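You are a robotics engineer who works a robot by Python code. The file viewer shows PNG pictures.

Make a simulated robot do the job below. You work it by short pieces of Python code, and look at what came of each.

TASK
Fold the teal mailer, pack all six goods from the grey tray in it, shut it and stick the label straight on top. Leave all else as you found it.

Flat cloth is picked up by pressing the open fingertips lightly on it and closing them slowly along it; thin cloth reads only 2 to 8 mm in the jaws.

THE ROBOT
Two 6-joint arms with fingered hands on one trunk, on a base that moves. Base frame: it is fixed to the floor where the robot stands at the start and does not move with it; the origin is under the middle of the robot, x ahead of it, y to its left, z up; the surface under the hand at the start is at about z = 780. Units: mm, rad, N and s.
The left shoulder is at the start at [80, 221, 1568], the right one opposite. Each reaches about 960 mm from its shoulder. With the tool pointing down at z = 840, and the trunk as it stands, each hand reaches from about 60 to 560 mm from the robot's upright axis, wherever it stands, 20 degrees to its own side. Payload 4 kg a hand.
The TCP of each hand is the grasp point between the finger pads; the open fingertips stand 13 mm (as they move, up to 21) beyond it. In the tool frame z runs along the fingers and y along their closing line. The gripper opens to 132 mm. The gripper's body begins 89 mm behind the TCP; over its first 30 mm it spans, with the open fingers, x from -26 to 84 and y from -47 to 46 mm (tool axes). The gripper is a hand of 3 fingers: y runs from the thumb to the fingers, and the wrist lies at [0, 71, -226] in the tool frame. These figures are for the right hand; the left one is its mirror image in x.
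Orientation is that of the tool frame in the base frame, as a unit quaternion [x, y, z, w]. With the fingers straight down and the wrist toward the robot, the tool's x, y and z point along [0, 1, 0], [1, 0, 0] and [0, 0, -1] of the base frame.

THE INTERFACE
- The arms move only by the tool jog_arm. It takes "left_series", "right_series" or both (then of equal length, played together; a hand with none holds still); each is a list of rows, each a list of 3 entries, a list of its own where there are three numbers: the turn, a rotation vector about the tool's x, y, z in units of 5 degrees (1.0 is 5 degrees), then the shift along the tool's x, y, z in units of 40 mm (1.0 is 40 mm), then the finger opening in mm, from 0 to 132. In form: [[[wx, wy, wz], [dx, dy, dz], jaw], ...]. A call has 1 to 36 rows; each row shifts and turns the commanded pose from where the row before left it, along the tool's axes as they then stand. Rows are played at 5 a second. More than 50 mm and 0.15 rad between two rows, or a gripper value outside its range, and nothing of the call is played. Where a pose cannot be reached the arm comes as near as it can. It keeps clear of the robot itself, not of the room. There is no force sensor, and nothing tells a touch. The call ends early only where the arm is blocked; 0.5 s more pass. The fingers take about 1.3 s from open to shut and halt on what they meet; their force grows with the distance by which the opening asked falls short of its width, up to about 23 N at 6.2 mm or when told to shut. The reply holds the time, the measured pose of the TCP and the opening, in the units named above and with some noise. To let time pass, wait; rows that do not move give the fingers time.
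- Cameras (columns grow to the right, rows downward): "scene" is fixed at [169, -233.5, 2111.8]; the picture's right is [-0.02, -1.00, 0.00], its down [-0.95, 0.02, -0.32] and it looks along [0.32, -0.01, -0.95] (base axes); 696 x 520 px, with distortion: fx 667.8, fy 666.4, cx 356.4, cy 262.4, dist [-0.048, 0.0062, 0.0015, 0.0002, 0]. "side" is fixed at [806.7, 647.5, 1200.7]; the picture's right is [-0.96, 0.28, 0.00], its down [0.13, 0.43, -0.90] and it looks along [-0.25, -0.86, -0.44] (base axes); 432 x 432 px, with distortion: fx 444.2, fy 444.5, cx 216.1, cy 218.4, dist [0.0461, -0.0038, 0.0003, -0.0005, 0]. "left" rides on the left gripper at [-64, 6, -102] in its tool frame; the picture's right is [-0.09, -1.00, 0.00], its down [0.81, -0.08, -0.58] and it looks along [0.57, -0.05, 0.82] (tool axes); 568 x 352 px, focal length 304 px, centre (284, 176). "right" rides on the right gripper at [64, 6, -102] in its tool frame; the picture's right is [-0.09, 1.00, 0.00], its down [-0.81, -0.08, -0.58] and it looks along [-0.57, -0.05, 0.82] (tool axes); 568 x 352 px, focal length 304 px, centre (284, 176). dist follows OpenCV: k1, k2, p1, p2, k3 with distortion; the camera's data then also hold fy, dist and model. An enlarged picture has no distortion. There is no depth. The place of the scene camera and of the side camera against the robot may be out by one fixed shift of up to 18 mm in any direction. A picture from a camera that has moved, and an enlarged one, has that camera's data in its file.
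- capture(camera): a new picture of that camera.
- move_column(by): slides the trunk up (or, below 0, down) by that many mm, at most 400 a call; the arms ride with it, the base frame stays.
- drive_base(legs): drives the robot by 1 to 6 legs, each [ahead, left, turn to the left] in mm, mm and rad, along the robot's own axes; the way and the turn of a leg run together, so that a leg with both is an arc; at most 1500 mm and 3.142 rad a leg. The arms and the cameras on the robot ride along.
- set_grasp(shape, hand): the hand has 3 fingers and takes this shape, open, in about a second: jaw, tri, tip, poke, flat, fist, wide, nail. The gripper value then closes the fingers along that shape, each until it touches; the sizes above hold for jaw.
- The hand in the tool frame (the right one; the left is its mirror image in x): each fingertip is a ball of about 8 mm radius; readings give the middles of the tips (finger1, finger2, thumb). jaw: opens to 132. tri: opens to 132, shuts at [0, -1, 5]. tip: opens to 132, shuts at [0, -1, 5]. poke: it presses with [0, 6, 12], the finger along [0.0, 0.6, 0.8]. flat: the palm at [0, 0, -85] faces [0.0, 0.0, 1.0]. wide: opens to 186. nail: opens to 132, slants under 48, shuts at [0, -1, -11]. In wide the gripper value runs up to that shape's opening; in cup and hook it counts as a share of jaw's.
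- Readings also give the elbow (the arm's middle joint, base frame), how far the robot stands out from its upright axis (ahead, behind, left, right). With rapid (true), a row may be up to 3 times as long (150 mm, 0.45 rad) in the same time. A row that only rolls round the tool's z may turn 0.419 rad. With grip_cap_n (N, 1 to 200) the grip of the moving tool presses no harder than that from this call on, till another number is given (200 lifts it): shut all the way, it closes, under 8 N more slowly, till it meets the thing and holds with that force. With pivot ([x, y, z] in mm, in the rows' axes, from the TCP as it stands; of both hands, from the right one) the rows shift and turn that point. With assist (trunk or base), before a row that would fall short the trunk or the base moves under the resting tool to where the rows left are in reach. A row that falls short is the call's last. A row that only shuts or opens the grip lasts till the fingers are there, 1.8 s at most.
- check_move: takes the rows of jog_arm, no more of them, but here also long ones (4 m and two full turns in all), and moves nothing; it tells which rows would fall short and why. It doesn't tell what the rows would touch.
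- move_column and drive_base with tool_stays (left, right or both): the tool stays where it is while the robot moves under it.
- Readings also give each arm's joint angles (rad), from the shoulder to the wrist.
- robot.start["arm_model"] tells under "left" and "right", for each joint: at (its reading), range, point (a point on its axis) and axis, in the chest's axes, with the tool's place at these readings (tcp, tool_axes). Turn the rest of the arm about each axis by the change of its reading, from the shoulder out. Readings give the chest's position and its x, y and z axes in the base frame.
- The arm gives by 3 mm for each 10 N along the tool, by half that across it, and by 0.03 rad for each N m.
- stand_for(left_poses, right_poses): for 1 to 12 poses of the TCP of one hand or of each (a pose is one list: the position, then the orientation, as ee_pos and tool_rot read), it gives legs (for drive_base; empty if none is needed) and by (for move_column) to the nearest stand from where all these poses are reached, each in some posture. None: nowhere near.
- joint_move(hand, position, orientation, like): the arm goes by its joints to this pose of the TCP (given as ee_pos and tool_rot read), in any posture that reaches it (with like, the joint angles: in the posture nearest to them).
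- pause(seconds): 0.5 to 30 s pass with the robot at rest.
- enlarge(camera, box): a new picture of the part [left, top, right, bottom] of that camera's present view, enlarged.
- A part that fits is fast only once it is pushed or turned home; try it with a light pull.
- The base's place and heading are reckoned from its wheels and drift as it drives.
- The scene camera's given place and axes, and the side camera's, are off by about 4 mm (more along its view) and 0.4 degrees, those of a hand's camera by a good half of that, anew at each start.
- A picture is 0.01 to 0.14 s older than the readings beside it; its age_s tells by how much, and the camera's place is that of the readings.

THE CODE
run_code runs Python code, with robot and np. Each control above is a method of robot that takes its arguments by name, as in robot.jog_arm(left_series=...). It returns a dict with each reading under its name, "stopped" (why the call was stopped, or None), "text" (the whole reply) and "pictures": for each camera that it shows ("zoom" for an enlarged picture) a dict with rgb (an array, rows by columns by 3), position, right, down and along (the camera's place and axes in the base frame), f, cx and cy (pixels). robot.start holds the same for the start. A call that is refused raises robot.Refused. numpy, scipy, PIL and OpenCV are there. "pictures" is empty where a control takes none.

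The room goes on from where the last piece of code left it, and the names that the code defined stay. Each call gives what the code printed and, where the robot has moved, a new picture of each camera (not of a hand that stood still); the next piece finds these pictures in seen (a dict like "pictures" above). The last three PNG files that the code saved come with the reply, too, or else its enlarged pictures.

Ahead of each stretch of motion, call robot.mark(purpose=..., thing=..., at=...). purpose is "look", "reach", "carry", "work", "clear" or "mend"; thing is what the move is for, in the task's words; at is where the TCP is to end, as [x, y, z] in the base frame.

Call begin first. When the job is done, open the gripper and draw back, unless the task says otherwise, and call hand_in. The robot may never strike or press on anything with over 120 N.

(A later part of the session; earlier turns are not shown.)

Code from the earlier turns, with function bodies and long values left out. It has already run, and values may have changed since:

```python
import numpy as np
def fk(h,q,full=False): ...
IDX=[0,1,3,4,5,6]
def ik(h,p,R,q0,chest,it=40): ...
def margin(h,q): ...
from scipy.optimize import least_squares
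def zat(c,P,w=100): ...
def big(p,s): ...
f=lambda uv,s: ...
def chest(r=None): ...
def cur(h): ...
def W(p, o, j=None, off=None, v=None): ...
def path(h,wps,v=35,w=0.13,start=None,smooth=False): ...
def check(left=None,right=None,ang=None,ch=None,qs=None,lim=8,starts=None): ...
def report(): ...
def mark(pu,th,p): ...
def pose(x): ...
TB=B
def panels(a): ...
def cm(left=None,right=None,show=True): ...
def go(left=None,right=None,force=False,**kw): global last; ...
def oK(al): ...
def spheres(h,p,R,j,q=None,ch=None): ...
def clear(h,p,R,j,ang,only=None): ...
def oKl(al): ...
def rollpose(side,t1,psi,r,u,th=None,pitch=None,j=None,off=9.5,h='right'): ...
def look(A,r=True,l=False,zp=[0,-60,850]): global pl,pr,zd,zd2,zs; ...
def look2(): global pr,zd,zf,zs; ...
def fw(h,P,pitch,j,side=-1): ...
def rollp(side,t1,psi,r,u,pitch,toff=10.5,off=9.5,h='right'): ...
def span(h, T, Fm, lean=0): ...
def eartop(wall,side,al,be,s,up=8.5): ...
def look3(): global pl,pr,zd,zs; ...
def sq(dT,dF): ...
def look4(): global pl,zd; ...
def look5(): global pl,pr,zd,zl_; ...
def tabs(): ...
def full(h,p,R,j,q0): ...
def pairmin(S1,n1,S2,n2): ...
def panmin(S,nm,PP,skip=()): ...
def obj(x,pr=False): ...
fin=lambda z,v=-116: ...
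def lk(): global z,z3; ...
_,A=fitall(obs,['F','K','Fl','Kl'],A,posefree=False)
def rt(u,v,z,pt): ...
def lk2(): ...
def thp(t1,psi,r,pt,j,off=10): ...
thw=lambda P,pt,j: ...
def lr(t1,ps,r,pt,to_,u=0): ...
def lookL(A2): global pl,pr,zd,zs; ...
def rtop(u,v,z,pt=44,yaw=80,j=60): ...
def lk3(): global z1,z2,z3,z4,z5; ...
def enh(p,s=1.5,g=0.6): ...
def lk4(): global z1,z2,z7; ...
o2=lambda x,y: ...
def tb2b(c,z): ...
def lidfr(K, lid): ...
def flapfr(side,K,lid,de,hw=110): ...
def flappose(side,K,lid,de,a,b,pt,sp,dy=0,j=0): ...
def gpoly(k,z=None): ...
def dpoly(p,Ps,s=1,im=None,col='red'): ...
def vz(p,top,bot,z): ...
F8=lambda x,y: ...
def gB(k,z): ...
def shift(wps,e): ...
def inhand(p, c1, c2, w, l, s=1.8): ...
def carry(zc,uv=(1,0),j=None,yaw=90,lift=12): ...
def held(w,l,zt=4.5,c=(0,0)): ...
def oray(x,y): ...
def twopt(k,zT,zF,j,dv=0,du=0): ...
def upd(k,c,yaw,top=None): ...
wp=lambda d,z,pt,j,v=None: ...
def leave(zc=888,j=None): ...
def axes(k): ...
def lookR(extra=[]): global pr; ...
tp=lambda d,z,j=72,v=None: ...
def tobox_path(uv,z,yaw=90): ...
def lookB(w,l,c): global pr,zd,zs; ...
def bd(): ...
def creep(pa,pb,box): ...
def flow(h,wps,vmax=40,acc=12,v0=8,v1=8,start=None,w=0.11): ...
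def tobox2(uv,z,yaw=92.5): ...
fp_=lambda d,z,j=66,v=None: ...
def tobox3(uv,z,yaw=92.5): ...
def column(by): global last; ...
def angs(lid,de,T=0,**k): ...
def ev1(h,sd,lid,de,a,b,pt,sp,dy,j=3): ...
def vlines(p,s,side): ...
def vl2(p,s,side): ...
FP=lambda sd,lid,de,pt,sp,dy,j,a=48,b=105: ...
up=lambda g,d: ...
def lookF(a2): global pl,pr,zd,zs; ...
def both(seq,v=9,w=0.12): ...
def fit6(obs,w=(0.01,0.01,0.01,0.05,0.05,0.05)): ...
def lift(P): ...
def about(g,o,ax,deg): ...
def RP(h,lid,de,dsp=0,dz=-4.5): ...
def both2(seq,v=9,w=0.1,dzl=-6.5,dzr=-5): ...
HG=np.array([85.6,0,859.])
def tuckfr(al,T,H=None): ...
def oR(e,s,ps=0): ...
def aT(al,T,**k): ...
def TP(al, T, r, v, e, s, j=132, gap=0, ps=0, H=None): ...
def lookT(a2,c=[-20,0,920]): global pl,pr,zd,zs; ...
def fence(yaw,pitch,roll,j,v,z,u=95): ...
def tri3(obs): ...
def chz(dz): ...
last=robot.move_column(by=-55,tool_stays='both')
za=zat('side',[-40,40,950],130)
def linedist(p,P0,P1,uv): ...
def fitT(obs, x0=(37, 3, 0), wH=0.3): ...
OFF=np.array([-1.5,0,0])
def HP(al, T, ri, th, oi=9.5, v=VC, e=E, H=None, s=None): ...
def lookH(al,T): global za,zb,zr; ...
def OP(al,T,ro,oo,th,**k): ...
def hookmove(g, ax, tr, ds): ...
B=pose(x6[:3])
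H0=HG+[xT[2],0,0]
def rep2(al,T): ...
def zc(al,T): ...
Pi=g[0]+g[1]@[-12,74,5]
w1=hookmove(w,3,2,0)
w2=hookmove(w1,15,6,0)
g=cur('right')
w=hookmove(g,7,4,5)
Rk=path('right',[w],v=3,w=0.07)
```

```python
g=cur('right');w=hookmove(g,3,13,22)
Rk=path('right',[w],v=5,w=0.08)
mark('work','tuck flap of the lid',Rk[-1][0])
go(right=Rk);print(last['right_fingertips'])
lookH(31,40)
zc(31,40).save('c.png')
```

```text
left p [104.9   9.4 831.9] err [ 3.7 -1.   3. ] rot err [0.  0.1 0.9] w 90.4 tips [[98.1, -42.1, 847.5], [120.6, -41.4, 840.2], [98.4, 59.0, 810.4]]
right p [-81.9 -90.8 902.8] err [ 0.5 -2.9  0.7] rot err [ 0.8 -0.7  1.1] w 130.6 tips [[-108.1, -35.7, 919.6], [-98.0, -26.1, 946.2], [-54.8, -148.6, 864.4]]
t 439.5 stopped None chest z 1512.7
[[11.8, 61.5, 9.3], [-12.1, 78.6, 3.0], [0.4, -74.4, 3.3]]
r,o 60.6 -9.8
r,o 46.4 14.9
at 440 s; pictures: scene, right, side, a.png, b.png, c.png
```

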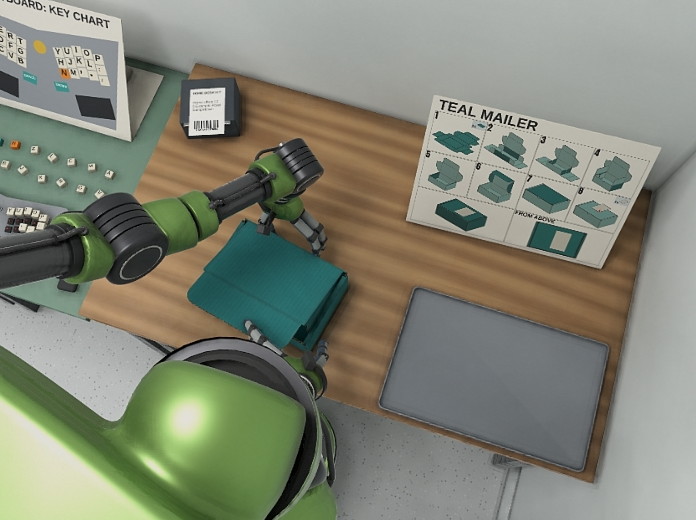

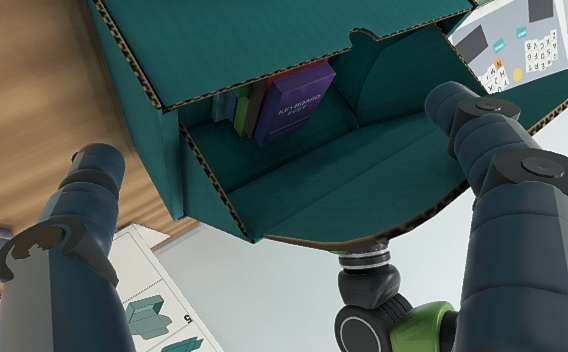

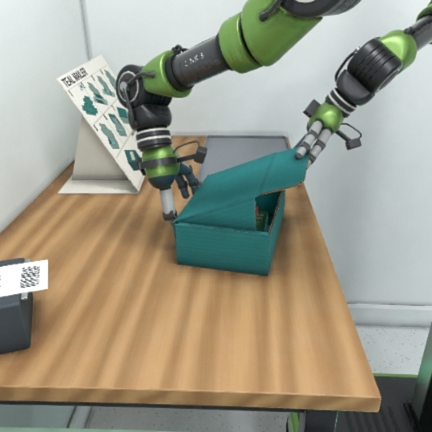

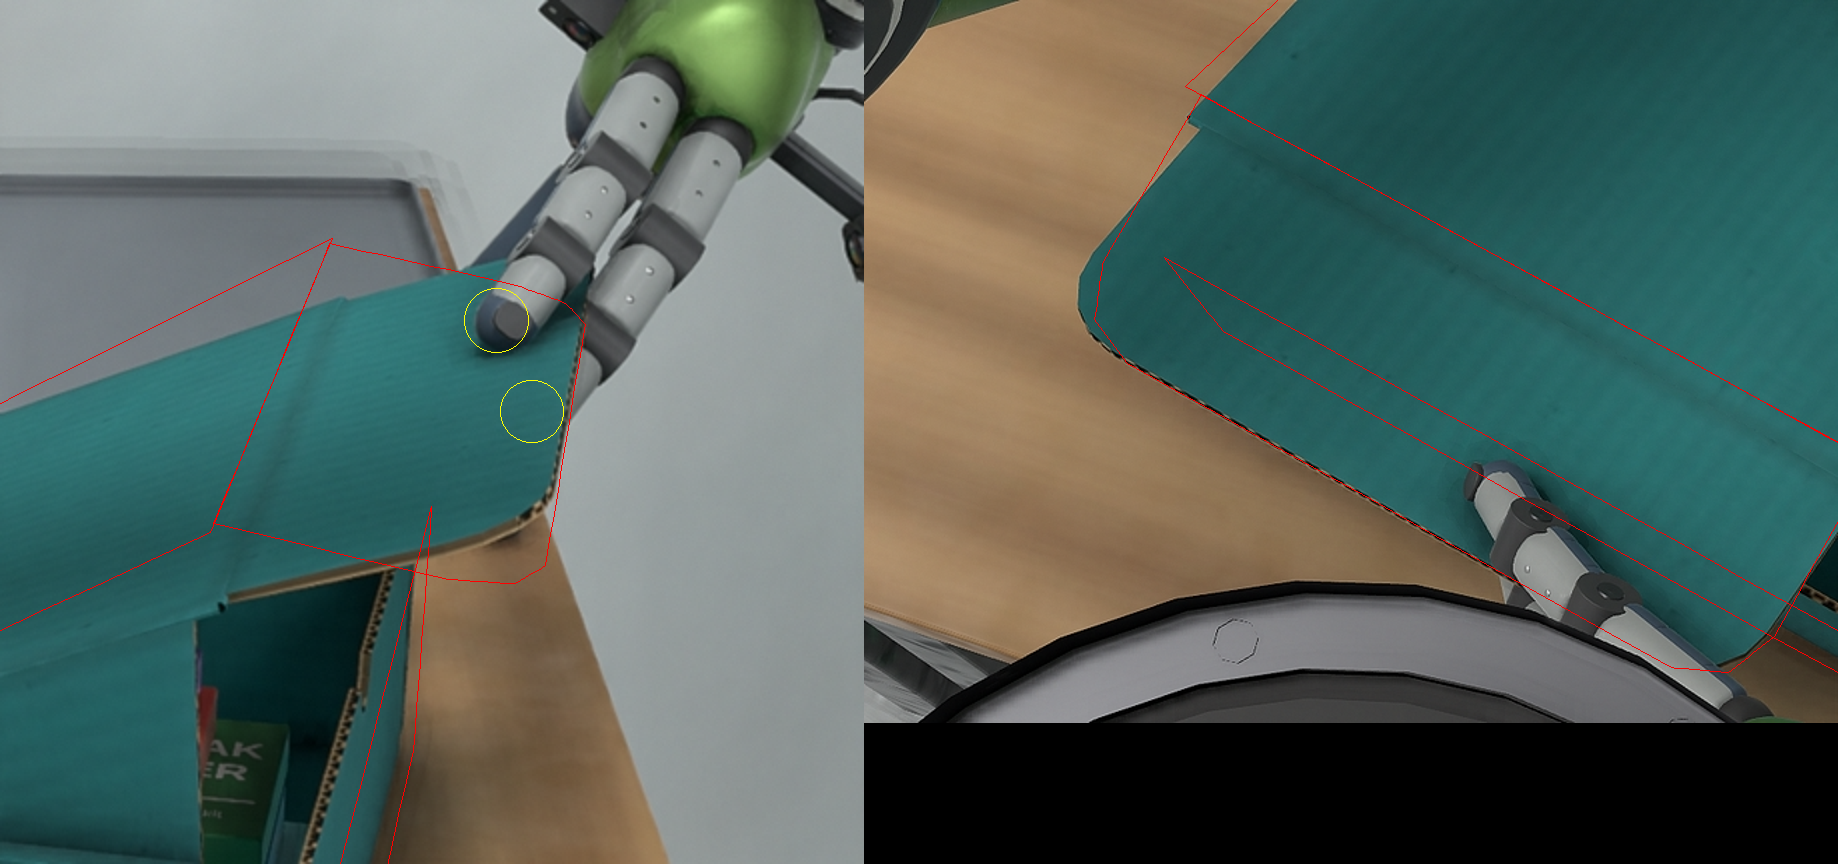

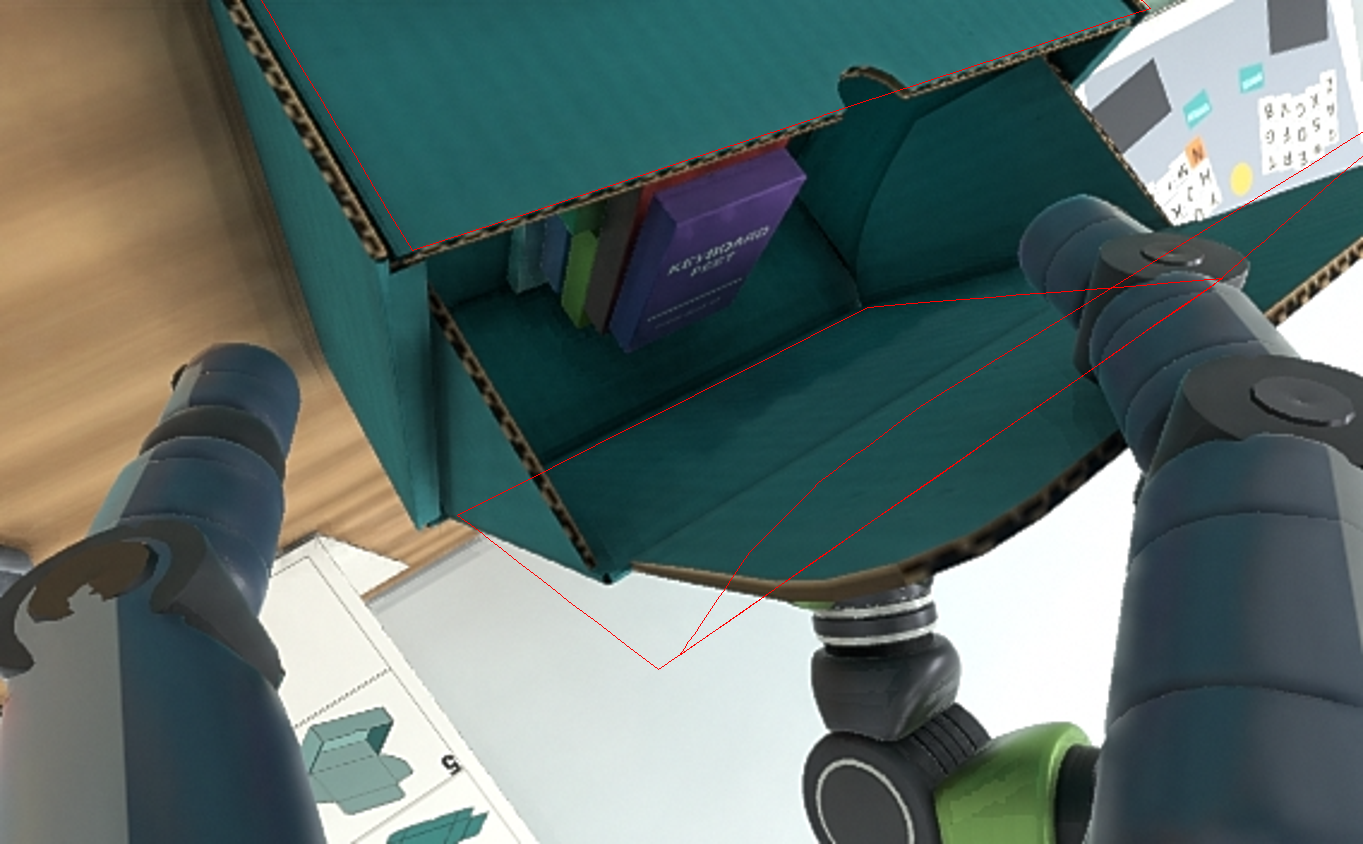

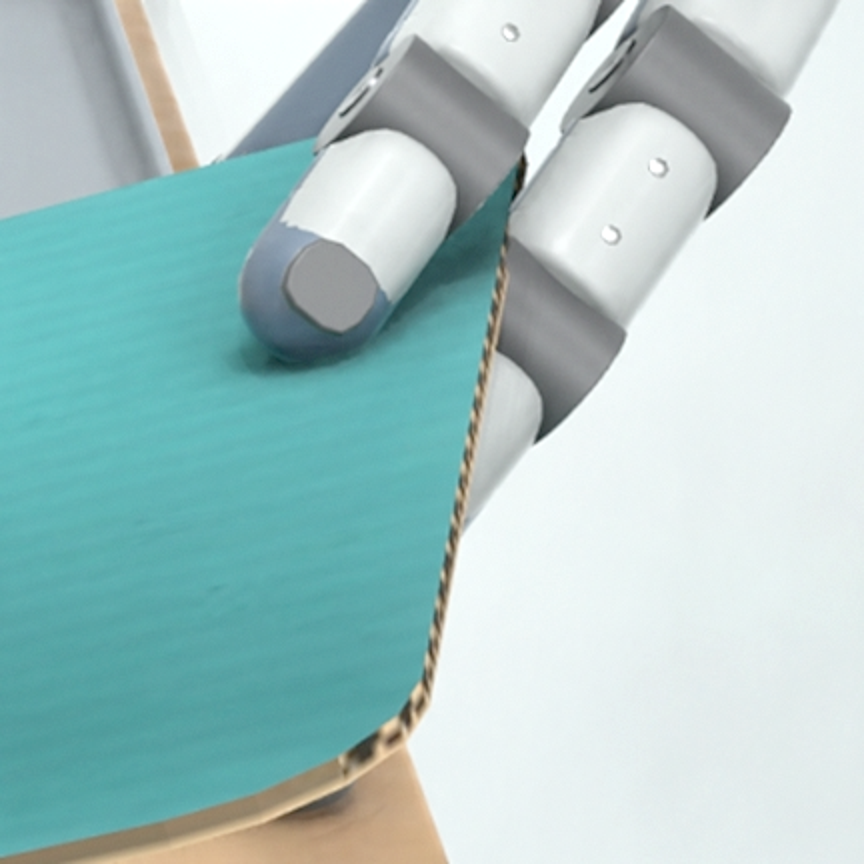

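```python
def BP(al,T,rt=18,rf=62,e=30,vt=-90,gap=0,dj=0):
    C,td,o=tuckfr(al,T,H0);D=np.array([rf-rt,19.5+2*gap]);Le=np.sqrt(D@D-144);be=np.degrees(np.arctan2(D[1],D[0])+np.arctan2(12,Le))
    th=90-be;j=Le/np.cos(np.radians(e))-17;R=oR(e,T-al+th)
    g=W(C+rt*td-(10+gap)*o+[0,vt,0]+OFF,R,j+dj,[0,-j/2-9,4]);return g
ch=chest();qR=np.array(last['right_joint angles']);H0=HG+[-1,0,0]
def aT(al,T,**k): return dict(A,K=86.3,lid=93.7-al,Dl=87,Dr=87,T=T,**k)
for e in (20,30,40):
  q=qR.copy();print('e',e)
  for al,T,rt in ((48,3,18),(44,25,18),(40,45,18),(38,60,20),(37,70,24)):
    g=BP(al,T,rt,62,e);q,er=ik('right',B(g[0]),B.R@g[1],q,ch);m=margin('right',q)
    S,nm=spheres('right',*g[:3],q,ch);PP=panels(aT(al,T))
    pm=panmin(S,nm,PP,skip=[(k,'T') for k in('f1tip','thtip','thd','f1d')]);pt=panmin(S,nm,{'T':PP['T']},skip=[(k,'T') for k in('f1tip','thtip')])
    print(al,T,g[0].round(0),'j%.0f'%g[2],'wrist',(g[0]+g[1]@[0,71,-226]).round(0),q[IDX].round(2),'X' if er>2e-3 else '','m%.2f'%m.min(),'c%.0f %s/%s'%pm,'c%.0f %s/%s'%pt,'fv',S[nm.index('f1tip'),1].round(0))
```

```text
e 20
48 3 [ -43.  -85. 1005.] j33 wrist [ -60. -273. 1148.] [ 0.42 -0.46  2.11  0.53 -1.65 -1.78]  m0.36 c10 thd/lid c2 thd/T fv -72.0
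44 25 [-62. -85. 984.] j33 wrist [-140. -273. 1105.] [ 0.55 -0.66  2.08  0.74 -1.19 -2.28]  m0.49 c9 thd/Dr c1 thd/T fv -72.0
40 45 [-74. -85. 961.] j33 wrist [-194. -273. 1040.] [ 0.77 -0.71  1.9   1.2  -1.06 -3.  ] X m0.00 c4 thd/Dr c0 thd/T fv -72.0
38 60 [-77. -85. 945.] j31 wrist [-214. -274.  989.] [ 0.97 -0.65  1.69  1.45 -1.22 -3.  ] X m0.00 c0 thd/Dr c0 thd/T fv -73.0
37 70 [-77. -86. 935.] j27 wrist [-219. -274.  961.] [ 1.05 -0.59  1.55  1.54 -1.33 -3.  ] X m0.00 c-1 thd/Dr c0 thd/T fv -74.0
e 30
48 3 [ -43.  -80. 1005.] j37 wrist [ -64. -240. 1179.] [ 0.26 -0.48  2.21  0.35 -1.63 -1.62]  m0.36 c11 thd/lid c0 thd/T fv -62.0
44 25 [-63. -80. 985.] j37 wrist [-157. -240. 1132.] [ 0.32 -0.74  2.19  0.5  -0.98 -1.98]  m0.38 c11 thd/lid c-0 thd/T fv -62.0
40 45 [-74. -80. 961.] j37 wrist [-220. -240. 1057.] [ 0.48 -0.82  1.98  1.21 -0.62 -2.89]  m0.11 c8 thd/Dr c-1 thd/T fv -62.0
38 60 [-77. -80. 945.] j35 wrist [-243. -241.  999.] [ 0.99 -0.75  1.74  1.54 -1.07 -3.  ] X m0.00 c4 thd/Dr c-1 thd/T fv -63.0
37 70 [-78. -81. 935.] j30 wrist [-249. -242.  967.] [ 1.21 -0.67  1.58  1.56 -1.3  -3.  ] X m0.00 c3 thd/Dr c-1 thd/T fv -65.0
e 40
48 3 [ -43.  -73. 1006.] j44 wrist [ -67. -201. 1204.] [ 0.07 -0.48  2.28  0.16 -1.66 -1.43]  m0.28 c12 thtip/lid c-1 thd/T fv -50.0
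44 25 [-63. -73. 985.] j44 wrist [-171. -201. 1153.] [-0.07 -0.78  2.27  0.03 -0.89 -1.37]  m0.30 c12 thtip/lid c-2 thd/T fv -50.0
40 45 [-75. -73. 962.] j44 wrist [-241. -201. 1071.] [-0.61 -0.87  2.03 -1.13 -0.55 -0.03]  m0.28 c12 thtip/lid c-2 thd/T fv -50.0
38 60 [-78. -74. 945.] j41 wrist [-268. -201. 1007.] [-1.44 -0.8   1.8  -1.37 -1.31  0.58]  m0.35 c9 thd/Dr c-3 thd/T fv -52.0
37 70 [-78. -76. 935.] j37 wrist [-275. -203.  971.] [-1.72 -0.74  1.65 -1.32 -1.59  0.7 ]  m0.15 c7 thd/Dr c-3 thd/T fv -55.0
at 440 s; pictures: none, as the robot has not moved
```

```python
print('R shoulder',B.inv(ch[0]+ch[1]@fk('right',qR,True)[2][1]).round(0),'axis',B.inv(ch[0]).round(0))
def BP(al,T,rt=22,rf=60,e=35,ps=0,vt=-90,gap=0,dj=0,ret=False):
    C,td,o=tuckfr(al,T,H0);D=np.array([rf-rt,19.5+2*gap])
    def r(x):
        R=oR(e,x[0],ps);d=R@[12,x[1]+17,1];return np.array([d@td,d@o])-D
    s,j=least_squares(r,[T-al+45,30]).x;R=oR(e,s,ps)
    g=W(C+rt*td-(10+gap)*o+[0,vt,0]+OFF,R,j+dj,[0,-j/2-9,4]);return (g,s) if ret else g
for e,ps in ((30,0),(40,0),(45,0),(30,-20),(40,-20),(30,20),(40,20),(20,-25),(20,25)):
  q=qR.copy();print('e',e,'ps',ps)
  for al,T,rt in ((48,3,22),(48,25,22),(48,45,22),(48,57,22),(48,70,24)):
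    g,s=BP(al,T,rt,60,e,ps,ret=True);q,er=ik('right',B(g[0]),B.R@g[1],q,ch);m=margin('right',q)
    S,nm=spheres('right',*g[:3],q,ch);PP=panels(aT(al,T))
    pm=panmin(S,nm,PP,skip=[(k,'T') for k in('f1tip','thtip','thd','f1d')]);pt=panmin(S,nm,{'T':PP['T']},skip=[(k,'T') for k in('f1tip','thtip')])
    if T in(3,45,70):print('  ',al,T,'s%.0f'%s,'j%.0f'%g[2],'wrist',(g[0]+g[1]@[0,71,-226]).round(0),q[IDX].round(2),'X' if er>2e-3 else '','m%.2f'%m.min(),'c%.0f %s/%s'%pm,'c%.0f %s/%s'%pt,'fv',S[nm.index('f1tip'),1].round(0))
```

```text
R shoulder [-266. -227. 1513.] axis [-384.  -26. 1513.]
e 30 ps 0
   48 3 s2 j31 wrist [ -48. -241. 1180.] [ 0.26 -0.44  2.19  0.35 -1.73 -1.58]  m0.27 c14 thd/lid c0 thd/T fv -65.0
   48 45 s44 j31 wrist [-179. -241. 1109.] [ 0.37 -0.78  2.13  0.69 -0.77 -2.24]  m0.37 c11 thd/Dr c-1 thd/T fv -65.0
   48 70 s67 j29 wrist [-220. -242. 1034.] [ 0.56 -0.78  1.89  1.52 -0.68 -3.  ] X m0.00 c3 thd/Dr c-1 thd/T fv -66.0
e 40 ps 0
   48 3 s2 j37 wrist [ -49. -203. 1206.] [ 0.09 -0.43  2.26  0.17 -1.78 -1.42]  m0.23 c15 thd/lid c-1 thd/T fv -54.0
   48 45 s44 j37 wrist [-197. -203. 1127.] [-0.13 -0.84  2.2  -0.1  -0.6  -1.25]  m0.31 c15 thd/Dr c-2 thd/T fv -54.0
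   48 70 s67 j35 wrist [-243. -204. 1045.] [-0.59 -0.84  1.94 -1.57 -0.54  0.33]  m0.31 c7 thd/Dr c-3 thd/T fv -56.0
e 45 ps 0
   48 3 s2 j42 wrist [ -49. -181. 1217.] [-0.01 -0.42  2.28  0.08 -1.82 -1.34]  m0.19 c15 thtip/lid c-2 thd/T fv -48.0
   48 45 s44 j42 wrist [-204. -181. 1135.] [-0.43 -0.84  2.23 -0.51 -0.76 -0.72]  m0.32 c15 thtip/lid c-3 thd/T fv -48.0
   48 70 s67 j39 wrist [-253. -182. 1049.] [-1.08 -0.82  1.95 -1.32 -1.07  0.33]  m0.34 c9 thd/Dr c-3 thd/T fv -49.0
e 30 ps -20
   48 3 s-9 j28 wrist [  39. -233. 1169.] [ 0.22 -0.2   1.97  0.36 -2.01 -1.8 ] X m0.00 c7 thd/lid c-2 thd/T fv -72.0
   48 45 s33 j28 wrist [-107. -233. 1158.] [ 0.24 -0.61  2.22  0.37 -1.19 -2.12]  m0.35 c7 thd/lid c-3 thd/T fv -72.0
   48 70 s56 j26 wrist [-172. -234. 1108.] [ 0.27 -0.77  2.13  0.67 -0.64 -2.56]  m0.39 c1 thd/Dr c-3 thd/T fv -73.0
e 40 ps -20
   48 3 s-13 j31 wrist [  46. -198. 1189.] [ 0.11 -0.17  2.    0.22 -2.01 -1.72] X m0.00 c7 thd/lid c-4 thd/T fv -64.0
   48 45 s29 j31 wrist [-114. -198. 1178.] [ 0.01 -0.63  2.28  0.09 -1.2  -1.79]  m0.28 c8 thd/lid c-5 thd/T fv -64.0
   48 70 s52 j29 wrist [-187. -198. 1124.] [-0.14 -0.81  2.19 -0.18 -0.54 -1.54]  m0.35 c5 thd/Dr c-5 thd/T fv -65.0
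e 30 ps 20
   48 3 s15 j33 wrist [-143. -232. 1162.] [ 0.24 -0.72  2.27  0.36 -1.21 -1.38]  m0.29 c14 f1m/T c2 f1d/T fv -62.0
   48 45 s57 j33 wrist [-237. -232. 1032.] [ 0.38 -0.83  1.89  1.59 -0.49 -2.89]  m0.12 c12 thd/Dr c3 thd/T fv -62.0
   48 70 s80 j31 wrist [-243. -232.  941.] [ 0.77 -0.64  1.46  2.02 -1.05 -3.  ] X m0.00 c0 thd/Dr c2 thd/T fv -63.0
e 40 ps 20
   48 3 s20 j40 wrist [-155. -195. 1181.] [-0.08 -0.75  2.34  0.05 -1.16 -0.99]  m0.23 c15 thtip/lid c2 f1d/T fv -51.0
   48 45 s62 j40 wrist [-259. -195. 1038.] [-1.14 -0.83  1.91 -1.34 -1.02  0.76]  m0.32 c15 thtip/lid c2 thd/T fv -51.0
   48 70 s85 j37 wrist [-265. -196.  938.] [-1.34 -0.66  1.5  -1.68 -1.4   1.09]  m0.49 c4 thd/Dr c1 thd/T fv -52.0
e 20 ps -25
   48 3 s-6 j25 wrist [  52. -257. 1139.] [ 0.29 -0.17  1.85  0.49 -2.01 -1.93] X m0.00 c3 thd/lid c-1 thd/T fv -81.0
   48 45 s36 j25 wrist [ -77. -257. 1145.] [ 0.36 -0.52  2.13  0.54 -1.35 -2.37]  m0.44 c2 thd/Dr c-2 thd/T fv -81.0
   48 70 s59 j23 wrist [-140. -258. 1108.] [ 0.44 -0.67  2.09  0.82 -0.93 -2.84]  m0.16 c-2 thd/Dr c-2 thd/T fv -82.0
e 20 ps 25
   48 3 s13 j29 wrist [-156. -257. 1129.] [ 0.46 -0.73  2.18  0.62 -1.21 -1.61]  m0.39 c11 f1m/T c2 f1d/T fv -70.0
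   48 45 s55 j29 wrist [-224. -257.  999.] [ 0.82 -0.73  1.76  1.49 -1.02 -2.91]  m0.09 c8 thd/Dr c2 f1d/T fv -70.0
   48 70 s78 j27 wrist [-218. -257.  915.] [ 0.82 -0.54  1.35  1.93 -1.25 -3.  ] X m0.00 c-4 thd/Dr c3 f1d/T fv -71.0
at 440 s; pictures: none, as the robot has not moved
```

```python
g=cur('right');cdir=np.array([np.sin(np.radians(34)),0,-np.cos(np.radians(34))])
p1=(g[0]-16*cdir+[-3,0,0],g[1],132,None)
p2=HP(35,3,63,0,9.5,v=-40,e=52,s=20);p2=(p2[0],p2[1],125,None)
gpre=BP(46,2,22,60,45,10,vt=-125,gap=8);print(gpre[0].round(1),gpre[2])
C,td,o=tuckfr(46,2,H0)
p3=W(C+88*td+2*o+[0,-62,0]+OFF,gpre[1],95,[12,95/2+8,5])
Rk=path('right',[p1],v=8)+flow('right',[p2,p3],vmax=18,acc=6,v0=10,v1=6,start=p1[:3])
for r_ in Rk:
    S,nm=spheres('right',*r_);print([S[nm.index(k),:3].round(0).tolist() for k in('f1tip','f2tip','thtip')])
check(right=Rk,lim=5)
```

```text
[ -48.8 -101.5 1002.3] 57.45383299082075
[[-118.0, -24.0, 932.0], [-98.0, -25.0, 946.0], [-60.0, -147.0, 868.0]]
[[-122.0, -24.0, 936.0], [-102.0, -25.0, 950.0], [-64.0, -147.0, 872.0]]
[[-126.0, -24.0, 940.0], [-106.0, -25.0, 955.0], [-68.0, -147.0, 877.0]]
[[-123.0, -29.0, 948.0], [-103.0, -29.0, 961.0], [-69.0, -149.0, 881.0]]
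[[-120.0, -36.0, 961.0], [-98.0, -36.0, 972.0], [-70.0, -153.0, 889.0]]
[[-115.0, -42.0, 976.0], [-93.0, -42.0, 984.0], [-73.0, -155.0, 899.0]]
[[-108.0, -47.0, 990.0], [-85.0, -48.0, 997.0], [-77.0, -153.0, 910.0]]
[[-100.0, -52.0, 1005.0], [-77.0, -55.0, 1009.0], [-81.0, -150.0, 923.0]]
[[-93.0, -58.0, 1019.0], [-70.0, -61.0, 1021.0], [-85.0, -147.0, 938.0]]
[[-89.0, -61.0, 1028.0], [-65.0, -64.0, 1029.0], [-87.0, -144.0, 949.0]]
[[-86.0, -62.0, 1033.0], [-63.0, -66.0, 1033.0], [-88.0, -142.0, 954.0]]
rows 11 margins {'left': (np.float64(0.48), 'j4', 0), 'right': (np.float64(0.22), 'j4', 10)} max dq {'left': np.float64(0.05), 'right': np.float64(0.34)}
   hands ((132.7), 'fore', 'f2tip', 10)
at 440 s; pictures: none, as the robot has not moved
```

```python
p1=(g[0]-16*cdir+[-3,-6,0],g[1],132,None)
p2=HP(26,3,62,0,9.5,v=-38,e=55,s=12)
p3=HP(20,4,59,0,9.5,v=-38,e=55,s=-13)
p4=HP(17.5,4,46,0,9.0,v=-38,e=55,s=-15)
p5=HP(17.5,4,33,0,9.5,v=-38,e=55,s=-12)
Rk=path('right',[p1],v=8)+flow('right',[p2,p3,p4,p5],vmax=12,acc=5,v0=8,v1=6,start=p1[:3],w=0.13)
for r_ in Rk[::2]:
    S,nm=spheres('right',*r_);print([S[nm.index(k),:3].round(0).tolist() for k in('f1tip','f2tip','thtip')])
check(right=Rk,lim=5);cm(right=Rk)
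```

```text
[[-118.0, -26.0, 932.0], [-98.0, -27.0, 946.0], [-60.0, -149.0, 868.0]]
[[-126.0, -30.0, 940.0], [-106.0, -31.0, 955.0], [-68.0, -153.0, 877.0]]
[[-130.0, -36.0, 950.0], [-108.0, -36.0, 960.0], [-85.0, -158.0, 876.0]]
[[-134.0, -38.0, 956.0], [-110.0, -38.0, 959.0], [-109.0, -160.0, 873.0]]
[[-142.0, -38.0, 949.0], [-118.0, -38.0, 947.0], [-138.0, -160.0, 863.0]]
[[-132.0, -38.0, 932.0], [-109.0, -38.0, 926.0], [-142.0, -160.0, 847.0]]
[[-118.0, -38.0, 928.0], [-95.0, -38.0, 923.0], [-124.0, -160.0, 842.0]]
rows 13 margins {'left': (np.float64(0.48), 'j4', 0), 'right': (np.float64(0.21), 'j6', 10)} max dq {'left': np.float64(0.05), 'right': np.float64(0.29)}
   hands ((146.1), 'cam', 'f2tip', 0)
check_move: every row is in reach
at 440 s; pictures: scene, side
```

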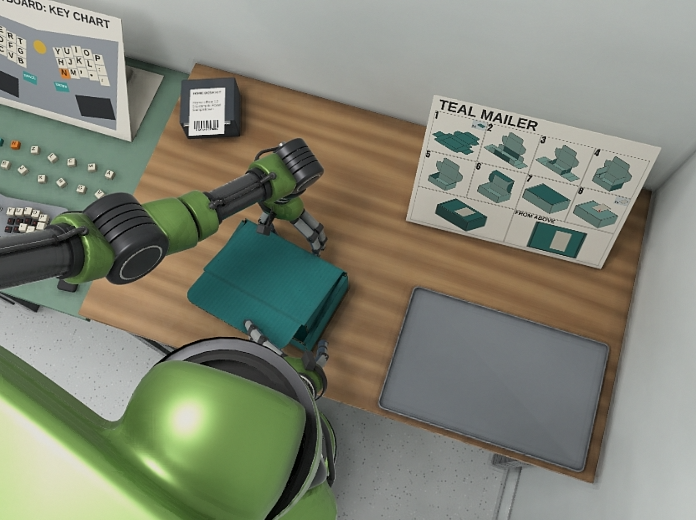

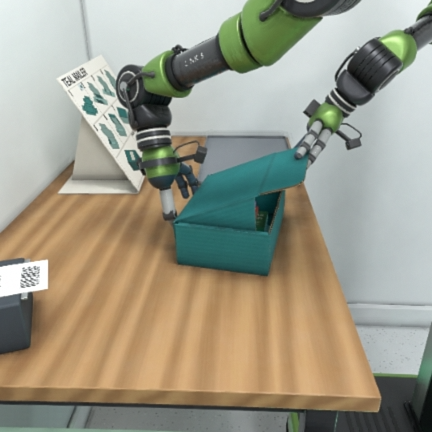

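```python
mark('mend','tuck flap of the lid: free its edge and set the fingers on its face',Rk[-1][0])
go(right=Rk);print(last['right_fingertips'])
lookH(17.5,4)
```

```text
left p [100.5   9.1 831.4] err [-0.8 -1.3  2.5] rot err [ 0.   0.3 -0.1] w 91.2 tips [[92.8, -42.3, 847.0], [115.3, -42.0, 839.7], [93.7, 59.8, 809.9]]
right p [-112.3 -103.7  887.8] err [ 2.  -2.3  0.3] rot err [ 0.2 -0.   0.3] w 131.6 tips [[-116.3, -39.6, 928.4], [-93.3, -43.3, 918.4], [-121.8, -162.7, 843.3]]
t 442.9 stopped None chest z 1513.6
[[11.9, 74.9, 5.1], [-12.7, 68.9, 7.0], [0.4, -74.4, 3.3]]
r,o 56.9 9.8
r,o 32.2 5.4
at 443 s; pictures: scene, right, side, a.png, b.png
```

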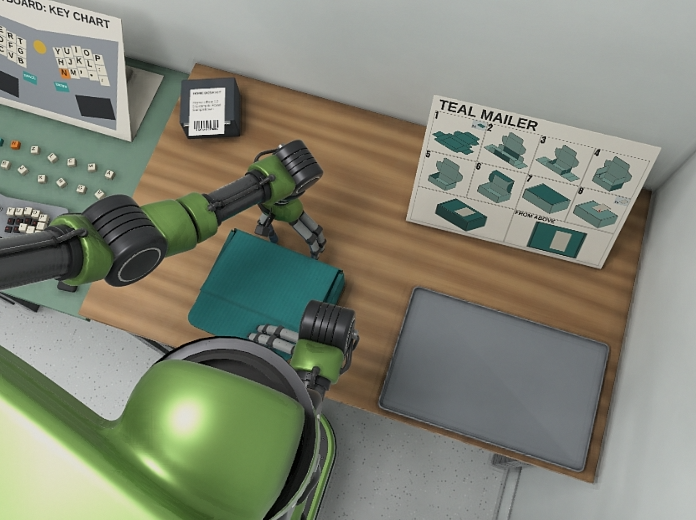

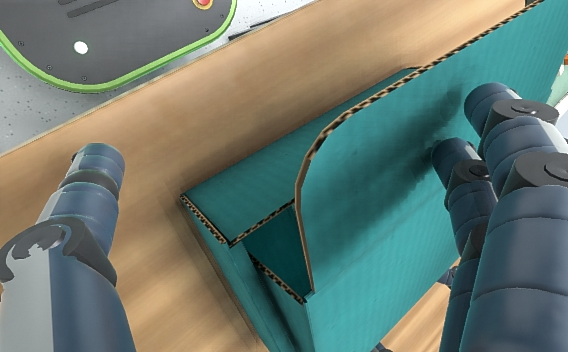

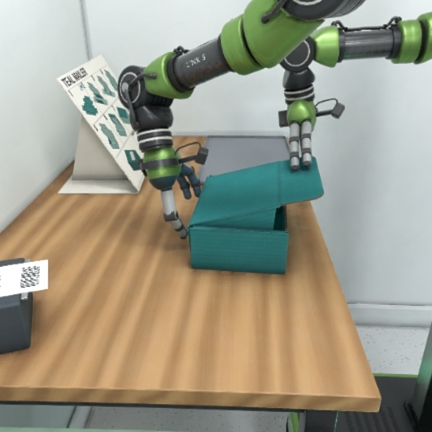

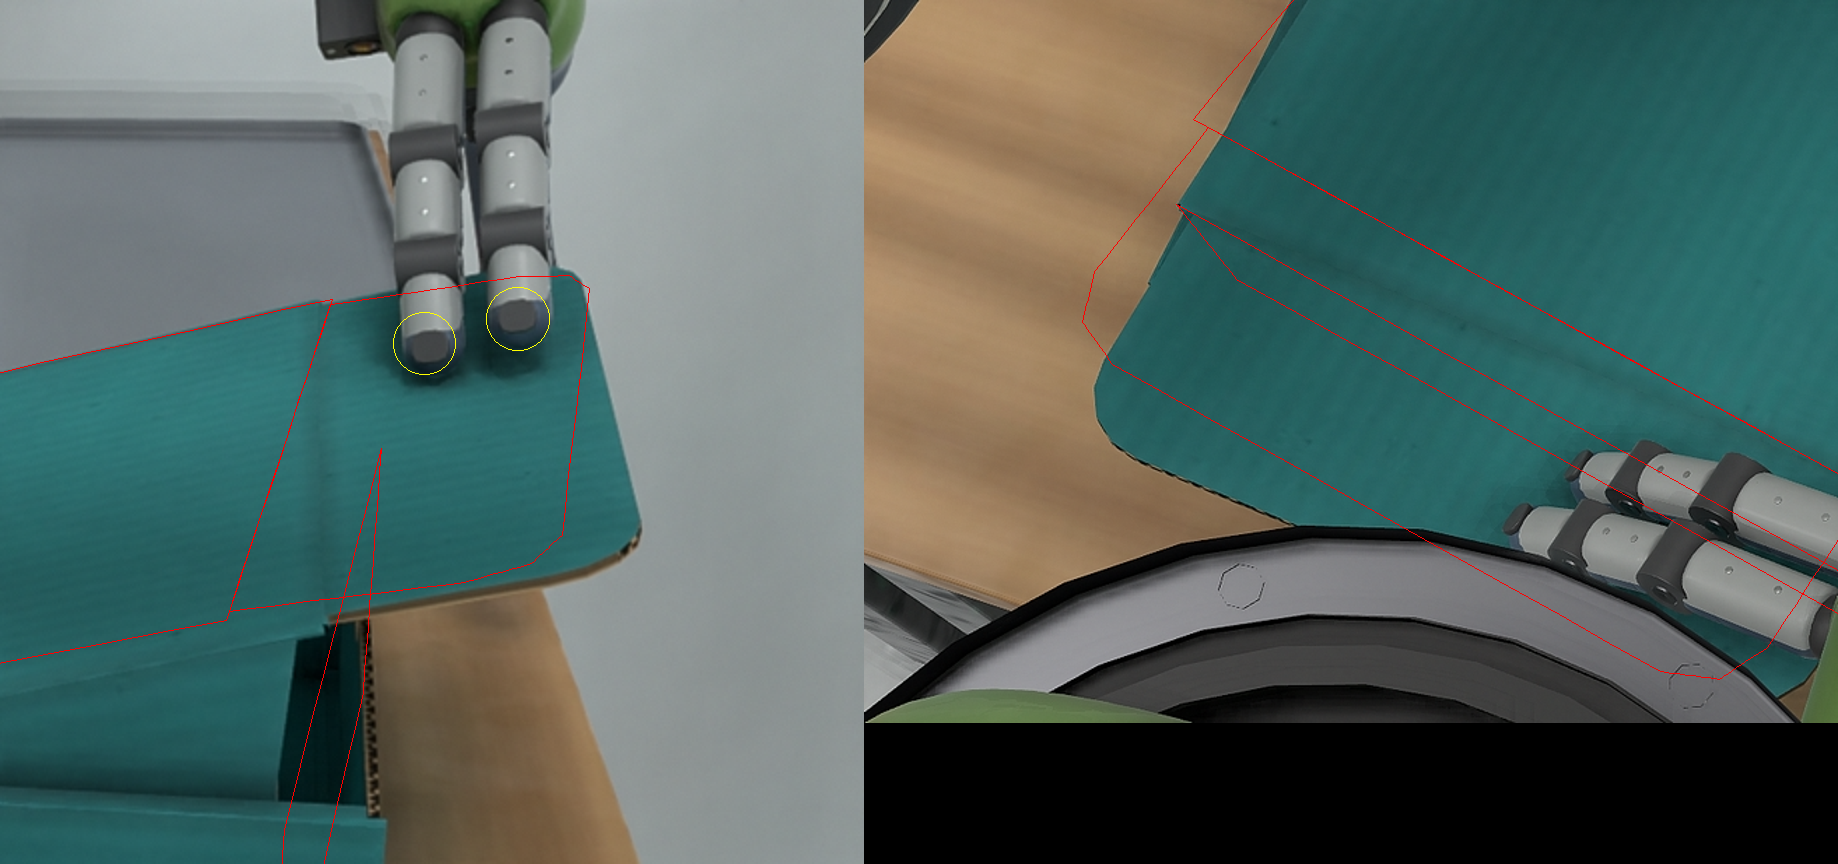

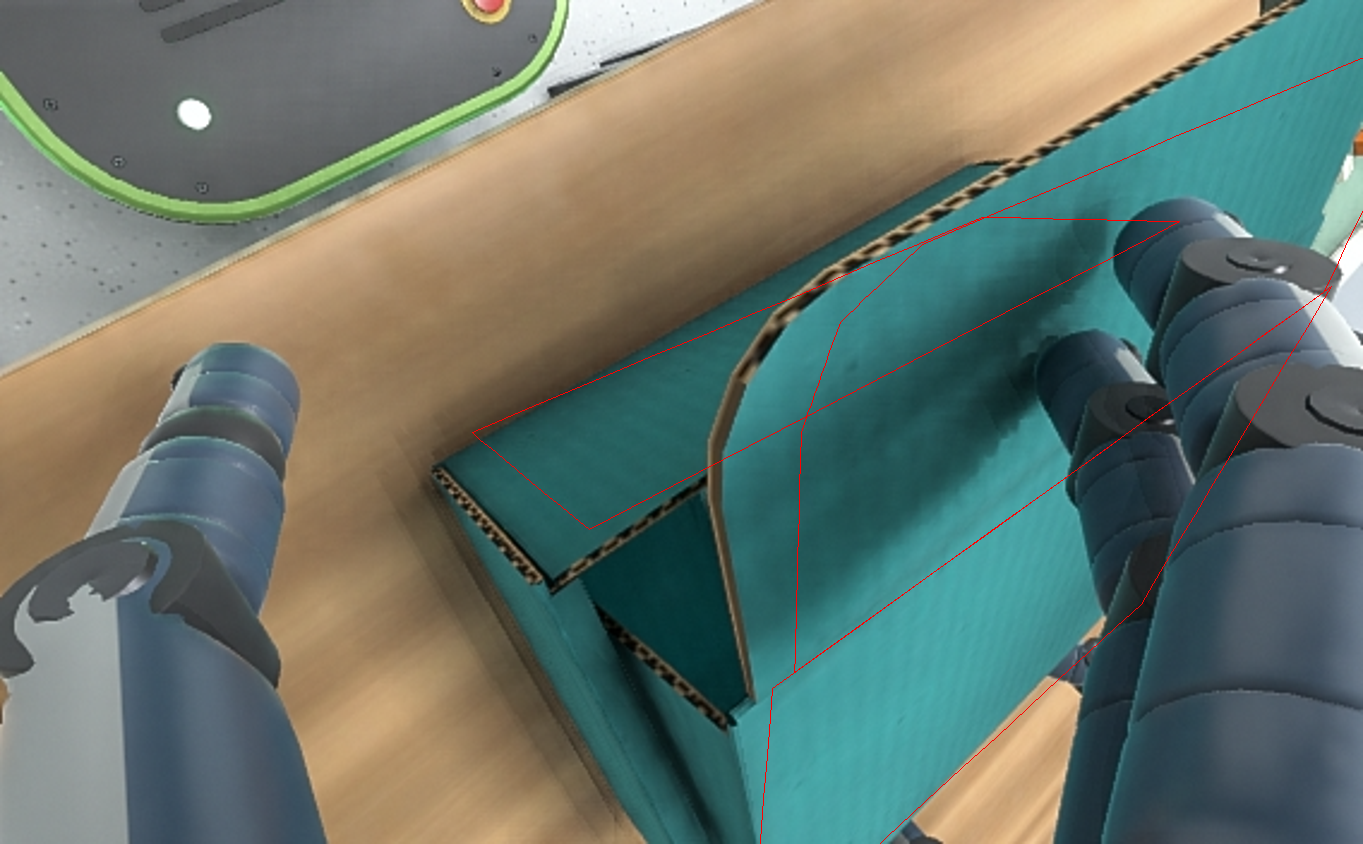

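```python
z1=zat('scene',[50,-10,850],200);z3=zat('side',[-20,120,825],130)
big(z1,1.8).save('a.png');big(z3,2.2).save('c.png')
```

```text
at 443 s; pictures: a.png, c.png
```

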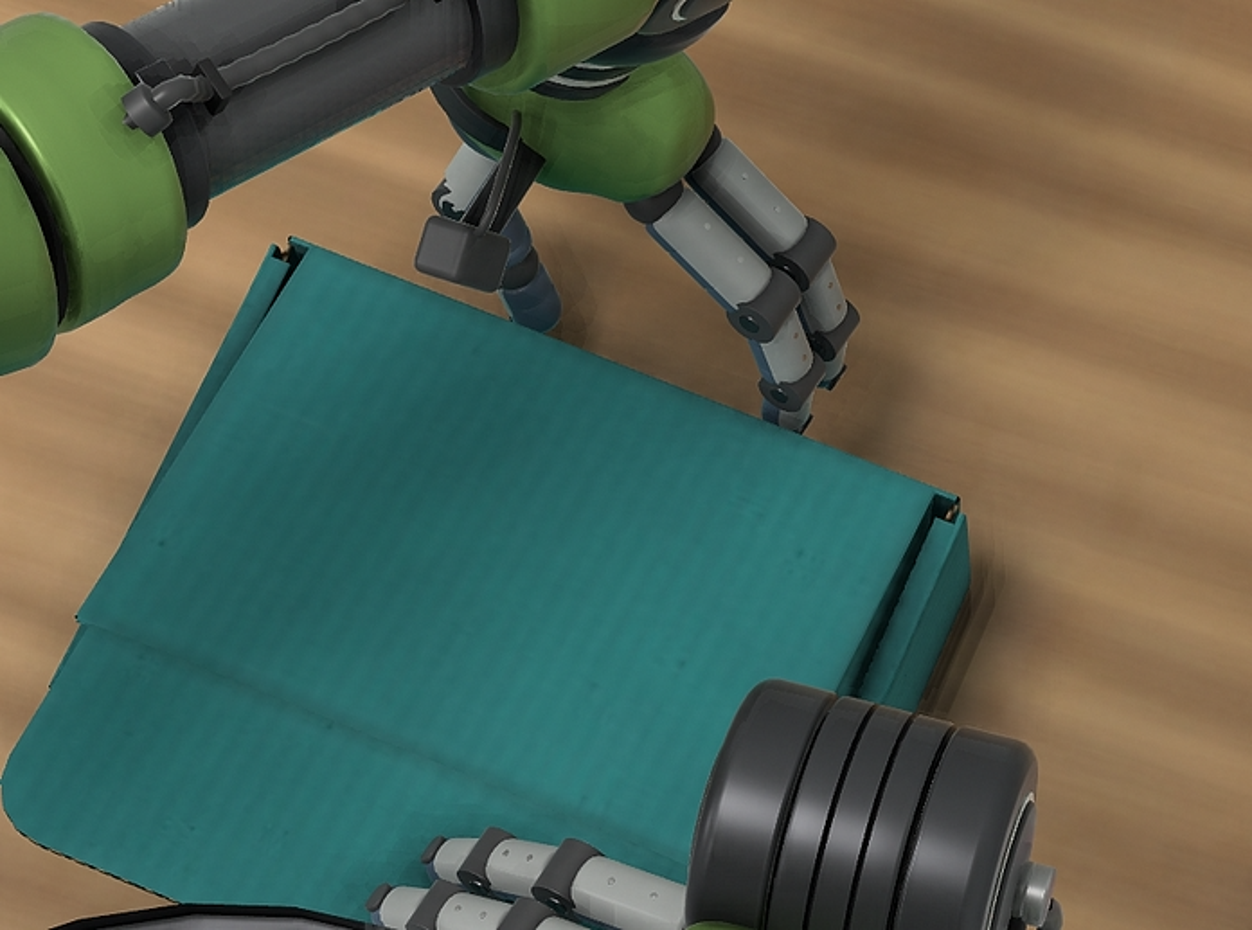

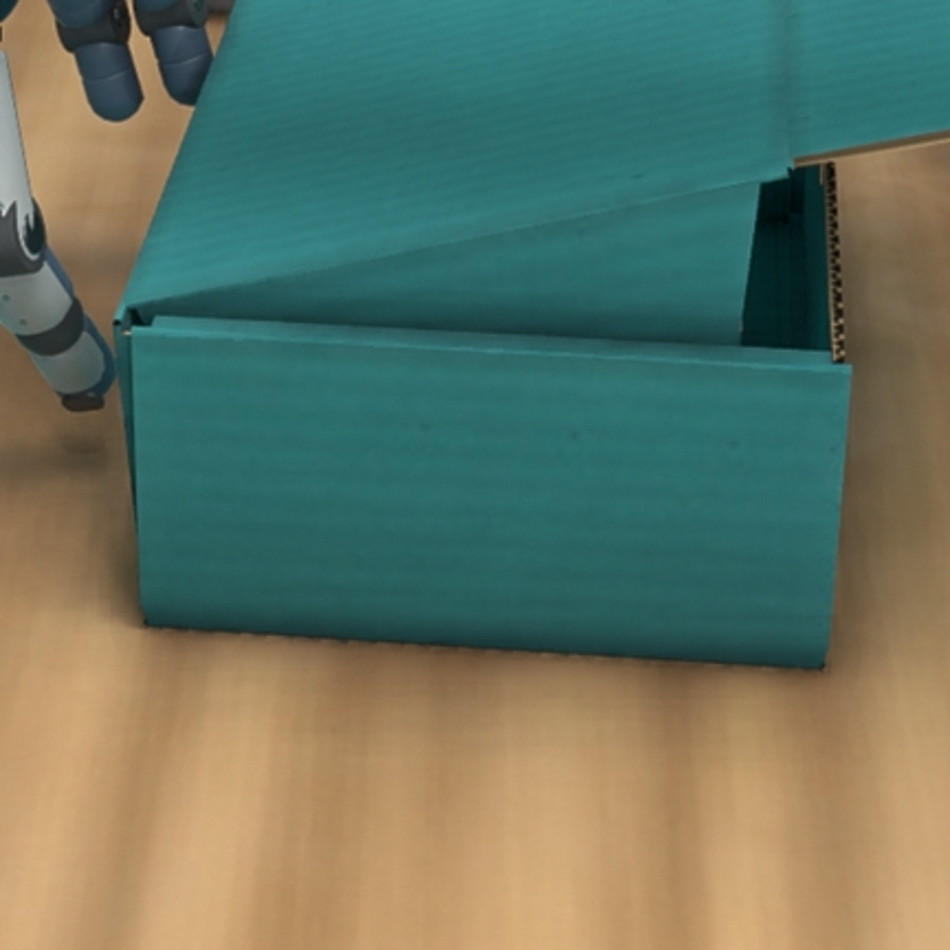

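```python
obs=[(z1,f((274,245),1.8),[80,120.5,861.5]),(z1,f((964,516),1.8),[80,-120.5,861.5]),
(z3,f((132,333),2.2),[80,120.5,861.5]),(z3,f((851,371),2.2),[-80,120.5,861.5]),(z3,f((824,668),2.2),[-80,120.5,781]),(z3,f((145,626),2.2),[80,120.5,781])]
x6,T6=fit6(obs,w=(.01,.01,.01,2,2,2))
B=pose(x6[:3]);print(np.degrees(B.th),[TB.inv(B([a,b,780])).round(0) for a in(-80,80) for b in(120,-120)])
o_=[(za,f((326,622),2),0,0,110),(za,f((318,300),2),0,1,-110),(za,f((586,290),2),71,0),(za,f((640,525),2),71,0,85),
(z1,f((77,618),1.8),0,0,110),(z1,f((120,880),1.8),71,0)]
xT=fitT(o_,x0=(17,3,0),wH=0.05);H0=HG+[xT[2],0,0];rep2(xT[0],xT[1]);report()
```

```text
du dv yaw dz pitch roll [-8.27 -0.6   6.3  -0.28  0.08 -0.46] res [ 1.2  0.1 -1.7 -0.7  0.6 -1.2 -0.5 -0.9  0.3  0.7  0.1  0.1]
-23.07619154368301 [array([-83.,  75., 780.]), array([-103., -164.,  780.]), array([ 77.,  62., 780.]), array([  57., -177.,  780.])]
alpha,T,dH [16.4  2.8 -1.6] res [ 0.2  1.   1.5 -0.9  0.3  0.5  0.5 -0.3 -1.  -1.7 -0.1]
51.7 13.8 -26.9
27.5 9.4 -33.1
50.2 -73.3 -148.7
left p [109.2  -2.3 831.4] err [-0.9 -1.2  2.5] rot err [ 0.1  0.3 -0.1] w 91.2 tips [[95.9, -52.5, 847.0], [118.3, -54.7, 839.7], [107.9, 48.9, 809.9]]
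right p [-114.8  -91.1  887.8] err [ 1.7 -2.5  0.3] rot err [ 0.2 -0.   0.3] w 131.6 tips [[-111.7, -26.9, 928.4], [-89.2, -33.1, 918.4], [-130.7, -148.7, 843.3]]
t 442.9 stopped None chest z 1513.6
at 443 s; pictures: none, as the robot has not moved
```

```python
ch=chest();qR=np.array(last['right_joint angles'])
for e,ps in ((45,5),(45,12),(50,8),(50,15),(55,15)):
  q=qR.copy();print('e',e,'ps',ps)
  for al,T,rt in ((26,2,21),(32,20,21),(38,40,21),(42,55,22),(45,70,24)):
    g,s=BP(al,T,rt,59,e,ps,vt=-92,ret=True);q,er=ik('right',B(g[0]),B.R@g[1],q,ch);m=margin('right',q)
    S,nm=spheres('right',*g[:3],q,ch);PP=panels(aT(al,T))
    pm=panmin(S,nm,PP,skip=[(k,'T') for k in('f1tip','thtip','thd','f1d')]);pt=panmin(S,nm,{'T':PP['T']},skip=[(k,'T') for k in('f1tip','thtip')])
    if T in(2,40,70):print('  ',al,T,'s%.0f'%s,'j%.0f'%g[2],'wrist',(g[0]+g[1]@[0,71,-226]).round(0),q[IDX].round(2),'X' if er>2e-3 else '','m%.2f'%m.min(),'c%.0f %s/%s'%pm,'c%.0f %s/%s'%pt,'fv',S[nm.index('f1tip'),1].round(0))
```

```text
e 45 ps 5
   26 2 s28 j43 wrist [-196. -182. 1130.] [-0.07 -0.81  2.2   0.02 -0.9  -1.36]  m0.34 c15 thtip/lid c-1 thd/T fv -48.0
   38 40 s54 j43 wrist [-254. -182. 1076.] [-0.37 -0.89  2.05 -0.89 -0.36 -0.35]  m0.26 c15 thtip/lid c-2 thd/T fv -48.0
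   45 70 s74 j39 wrist [-271. -184. 1007.] [-0.78 -0.82  1.8  -1.8  -0.76  0.69]  m0.34 c9 thd/Dr c-3 thd/T fv -51.0
e 45 ps 12
   26 2 s35 j44 wrist [-231. -180. 1107.] [-0.21 -0.88  2.15 -0.15 -0.64 -1.  ]  m0.28 c15 thtip/lid c0 thd/T fv -46.0
   38 40 s61 j44 wrist [-275. -180. 1040.] [-1.15 -0.87  1.92 -1.31 -0.99  0.59]  m0.28 c15 thtip/lid c-1 thd/T fv -46.0
   45 70 s81 j40 wrist [-278. -182.  966.] [-1.33 -0.74  1.63 -1.62 -1.3   0.9 ]  m0.41 c9 thd/Dr c-1 thd/T fv -49.0
e 50 ps 8
   26 2 s33 j50 wrist [-219. -159. 1127.] [-0.45 -0.84  2.2  -0.37 -0.89 -0.73]  m0.31 c15 thtip/lid c-1 thd/T fv -39.0
   38 40 s59 j50 wrist [-273. -159. 1063.] [-1.29 -0.85  2.   -1.12 -1.2   0.42]  m0.30 c15 thtip/lid c-2 thd/T fv -39.0
   45 70 s79 j46 wrist [-284. -160.  988.] [-1.59 -0.74  1.72 -1.35 -1.54  0.75]  m0.28 c10 thd/Dr c-3 thd/T fv -42.0
e 50 ps 15
   26 2 s41 j51 wrist [-255. -157. 1098.] [-0.89 -0.88  2.12 -0.75 -0.93  0.04]  m0.27 c15 thtip/lid c1 thd/T fv -38.0
   38 40 s67 j51 wrist [-292. -157. 1021.] [-1.78 -0.79  1.84 -1.08 -1.62  0.85]  m0.09 c15 thtip/lid c-0 thd/T fv -38.0
   45 70 s88 j46 wrist [-288. -158.  942.] [-1.68 -0.65  1.52 -1.41 -1.69  0.98]  m0.19 c9 thd/Dr c-1 thd/T fv -41.0
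e 55 ps 15
   26 2 s45 j58 wrist [-265. -133. 1096.] [-1.24 -0.83  2.1  -0.8  -1.28  0.3 ]  m0.32 c15 thtip/lid c0 thd/T fv -29.0
   38 40 s71 j58 wrist [-301. -133. 1015.] [-1.8  -0.72  1.81 -1.06 -1.74  0.83]  m0.06 c15 thtip/lid c-1 thd/T fv -29.0
   45 70 s91 j54 wrist [-294. -135.  933.] [-1.71 -0.59  1.47 -1.37 -1.8   0.98]  m0.16 c11 thd/Dr c-2 thd/T fv -32.0
at 443 s; pictures: none, as the robot has not moved
```

```python
EB,PB=50,4
def rejaw(g,j):
    P=g[0]+g[1]@[12,g[2]/2+8,5];return (P-g[1]@[12,j/2+8,5],g[1],j,None)
gB=BP(28,2,21,59,EB,PB,vt=-92);print(gB[0],gB[2])
Rk=flow('right',[rejaw(gB,112)],vmax=14,acc=5,v0=6,v1=8,w=0.13)
Rc=[rejaw(gB,j)[:3] for j in np.linspace(112,gB[2]+5,7)[1:]]
tw=[BP(al,T,rt,59,EB,PB,vt=-92) for al,T,rt in ((34,20,21),(40,40,21),(44,55,22),(46,68,24))]
Rt=path('right',tw,v=12,w=0.1,start=gB[:3])
for r_ in Rk[-1:]+Rc:
    S,nm=spheres('right',*r_);print(round(r_[2]),[S[nm.index(k),:3].round(0).tolist() for k in('f1tip','thtip')],panmin(S,nm,panels(aT(28,2)),skip=[('f1tip','T'),('f1d','T')]))
check(right=Rk+Rc+Rt,lim=5);cm(right=Rk+Rc+Rt);print(len(Rk),len(Rt))
```

```text
[-86.782162   -68.83233279 954.98234891] 49.34698217702803
112 [[-103.0, -40.0, 966.0], [-63.0, -140.0, 894.0]] (np.float64(10.84254850852074), 'f1m', 'T')
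102 [[-103.0, -40.0, 966.0], [-65.0, -132.0, 900.0]] (np.float64(12.11936150548231), 'f1m', 'T')
93 [[-103.0, -40.0, 966.0], [-67.0, -125.0, 905.0]] (np.float64(11.713043438237829), 'thtip', 'Dr')
83 [[-103.0, -40.0, 966.0], [-70.0, -118.0, 911.0]] (np.float64(10.974011704866797), 'thtip', 'Dr')
74 [[-103.0, -40.0, 966.0], [-72.0, -110.0, 917.0]] (np.float64(12.445609072922736), 'thtip', 'T')
64 [[-103.0, -40.0, 966.0], [-74.0, -103.0, 923.0]] (np.float64(5.773767056660878), 'thd', 'T')
54 [[-103.0, -40.0, 966.0], [-76.0, -96.0, 929.0]] (np.float64(-0.031600869015591115), 'thd', 'T')
rows 23 margins {'left': (np.float64(0.48), 'j4', 22), 'right': (np.float64(0.28), 'j2', 18)} max dq {'left': np.float64(0.07), 'right': np.float64(0.23)}
   hands ((144.3), 'cam', 'thtip', 22)
check_move: every row is in reach
7 10
at 443 s; pictures: scene, side
```

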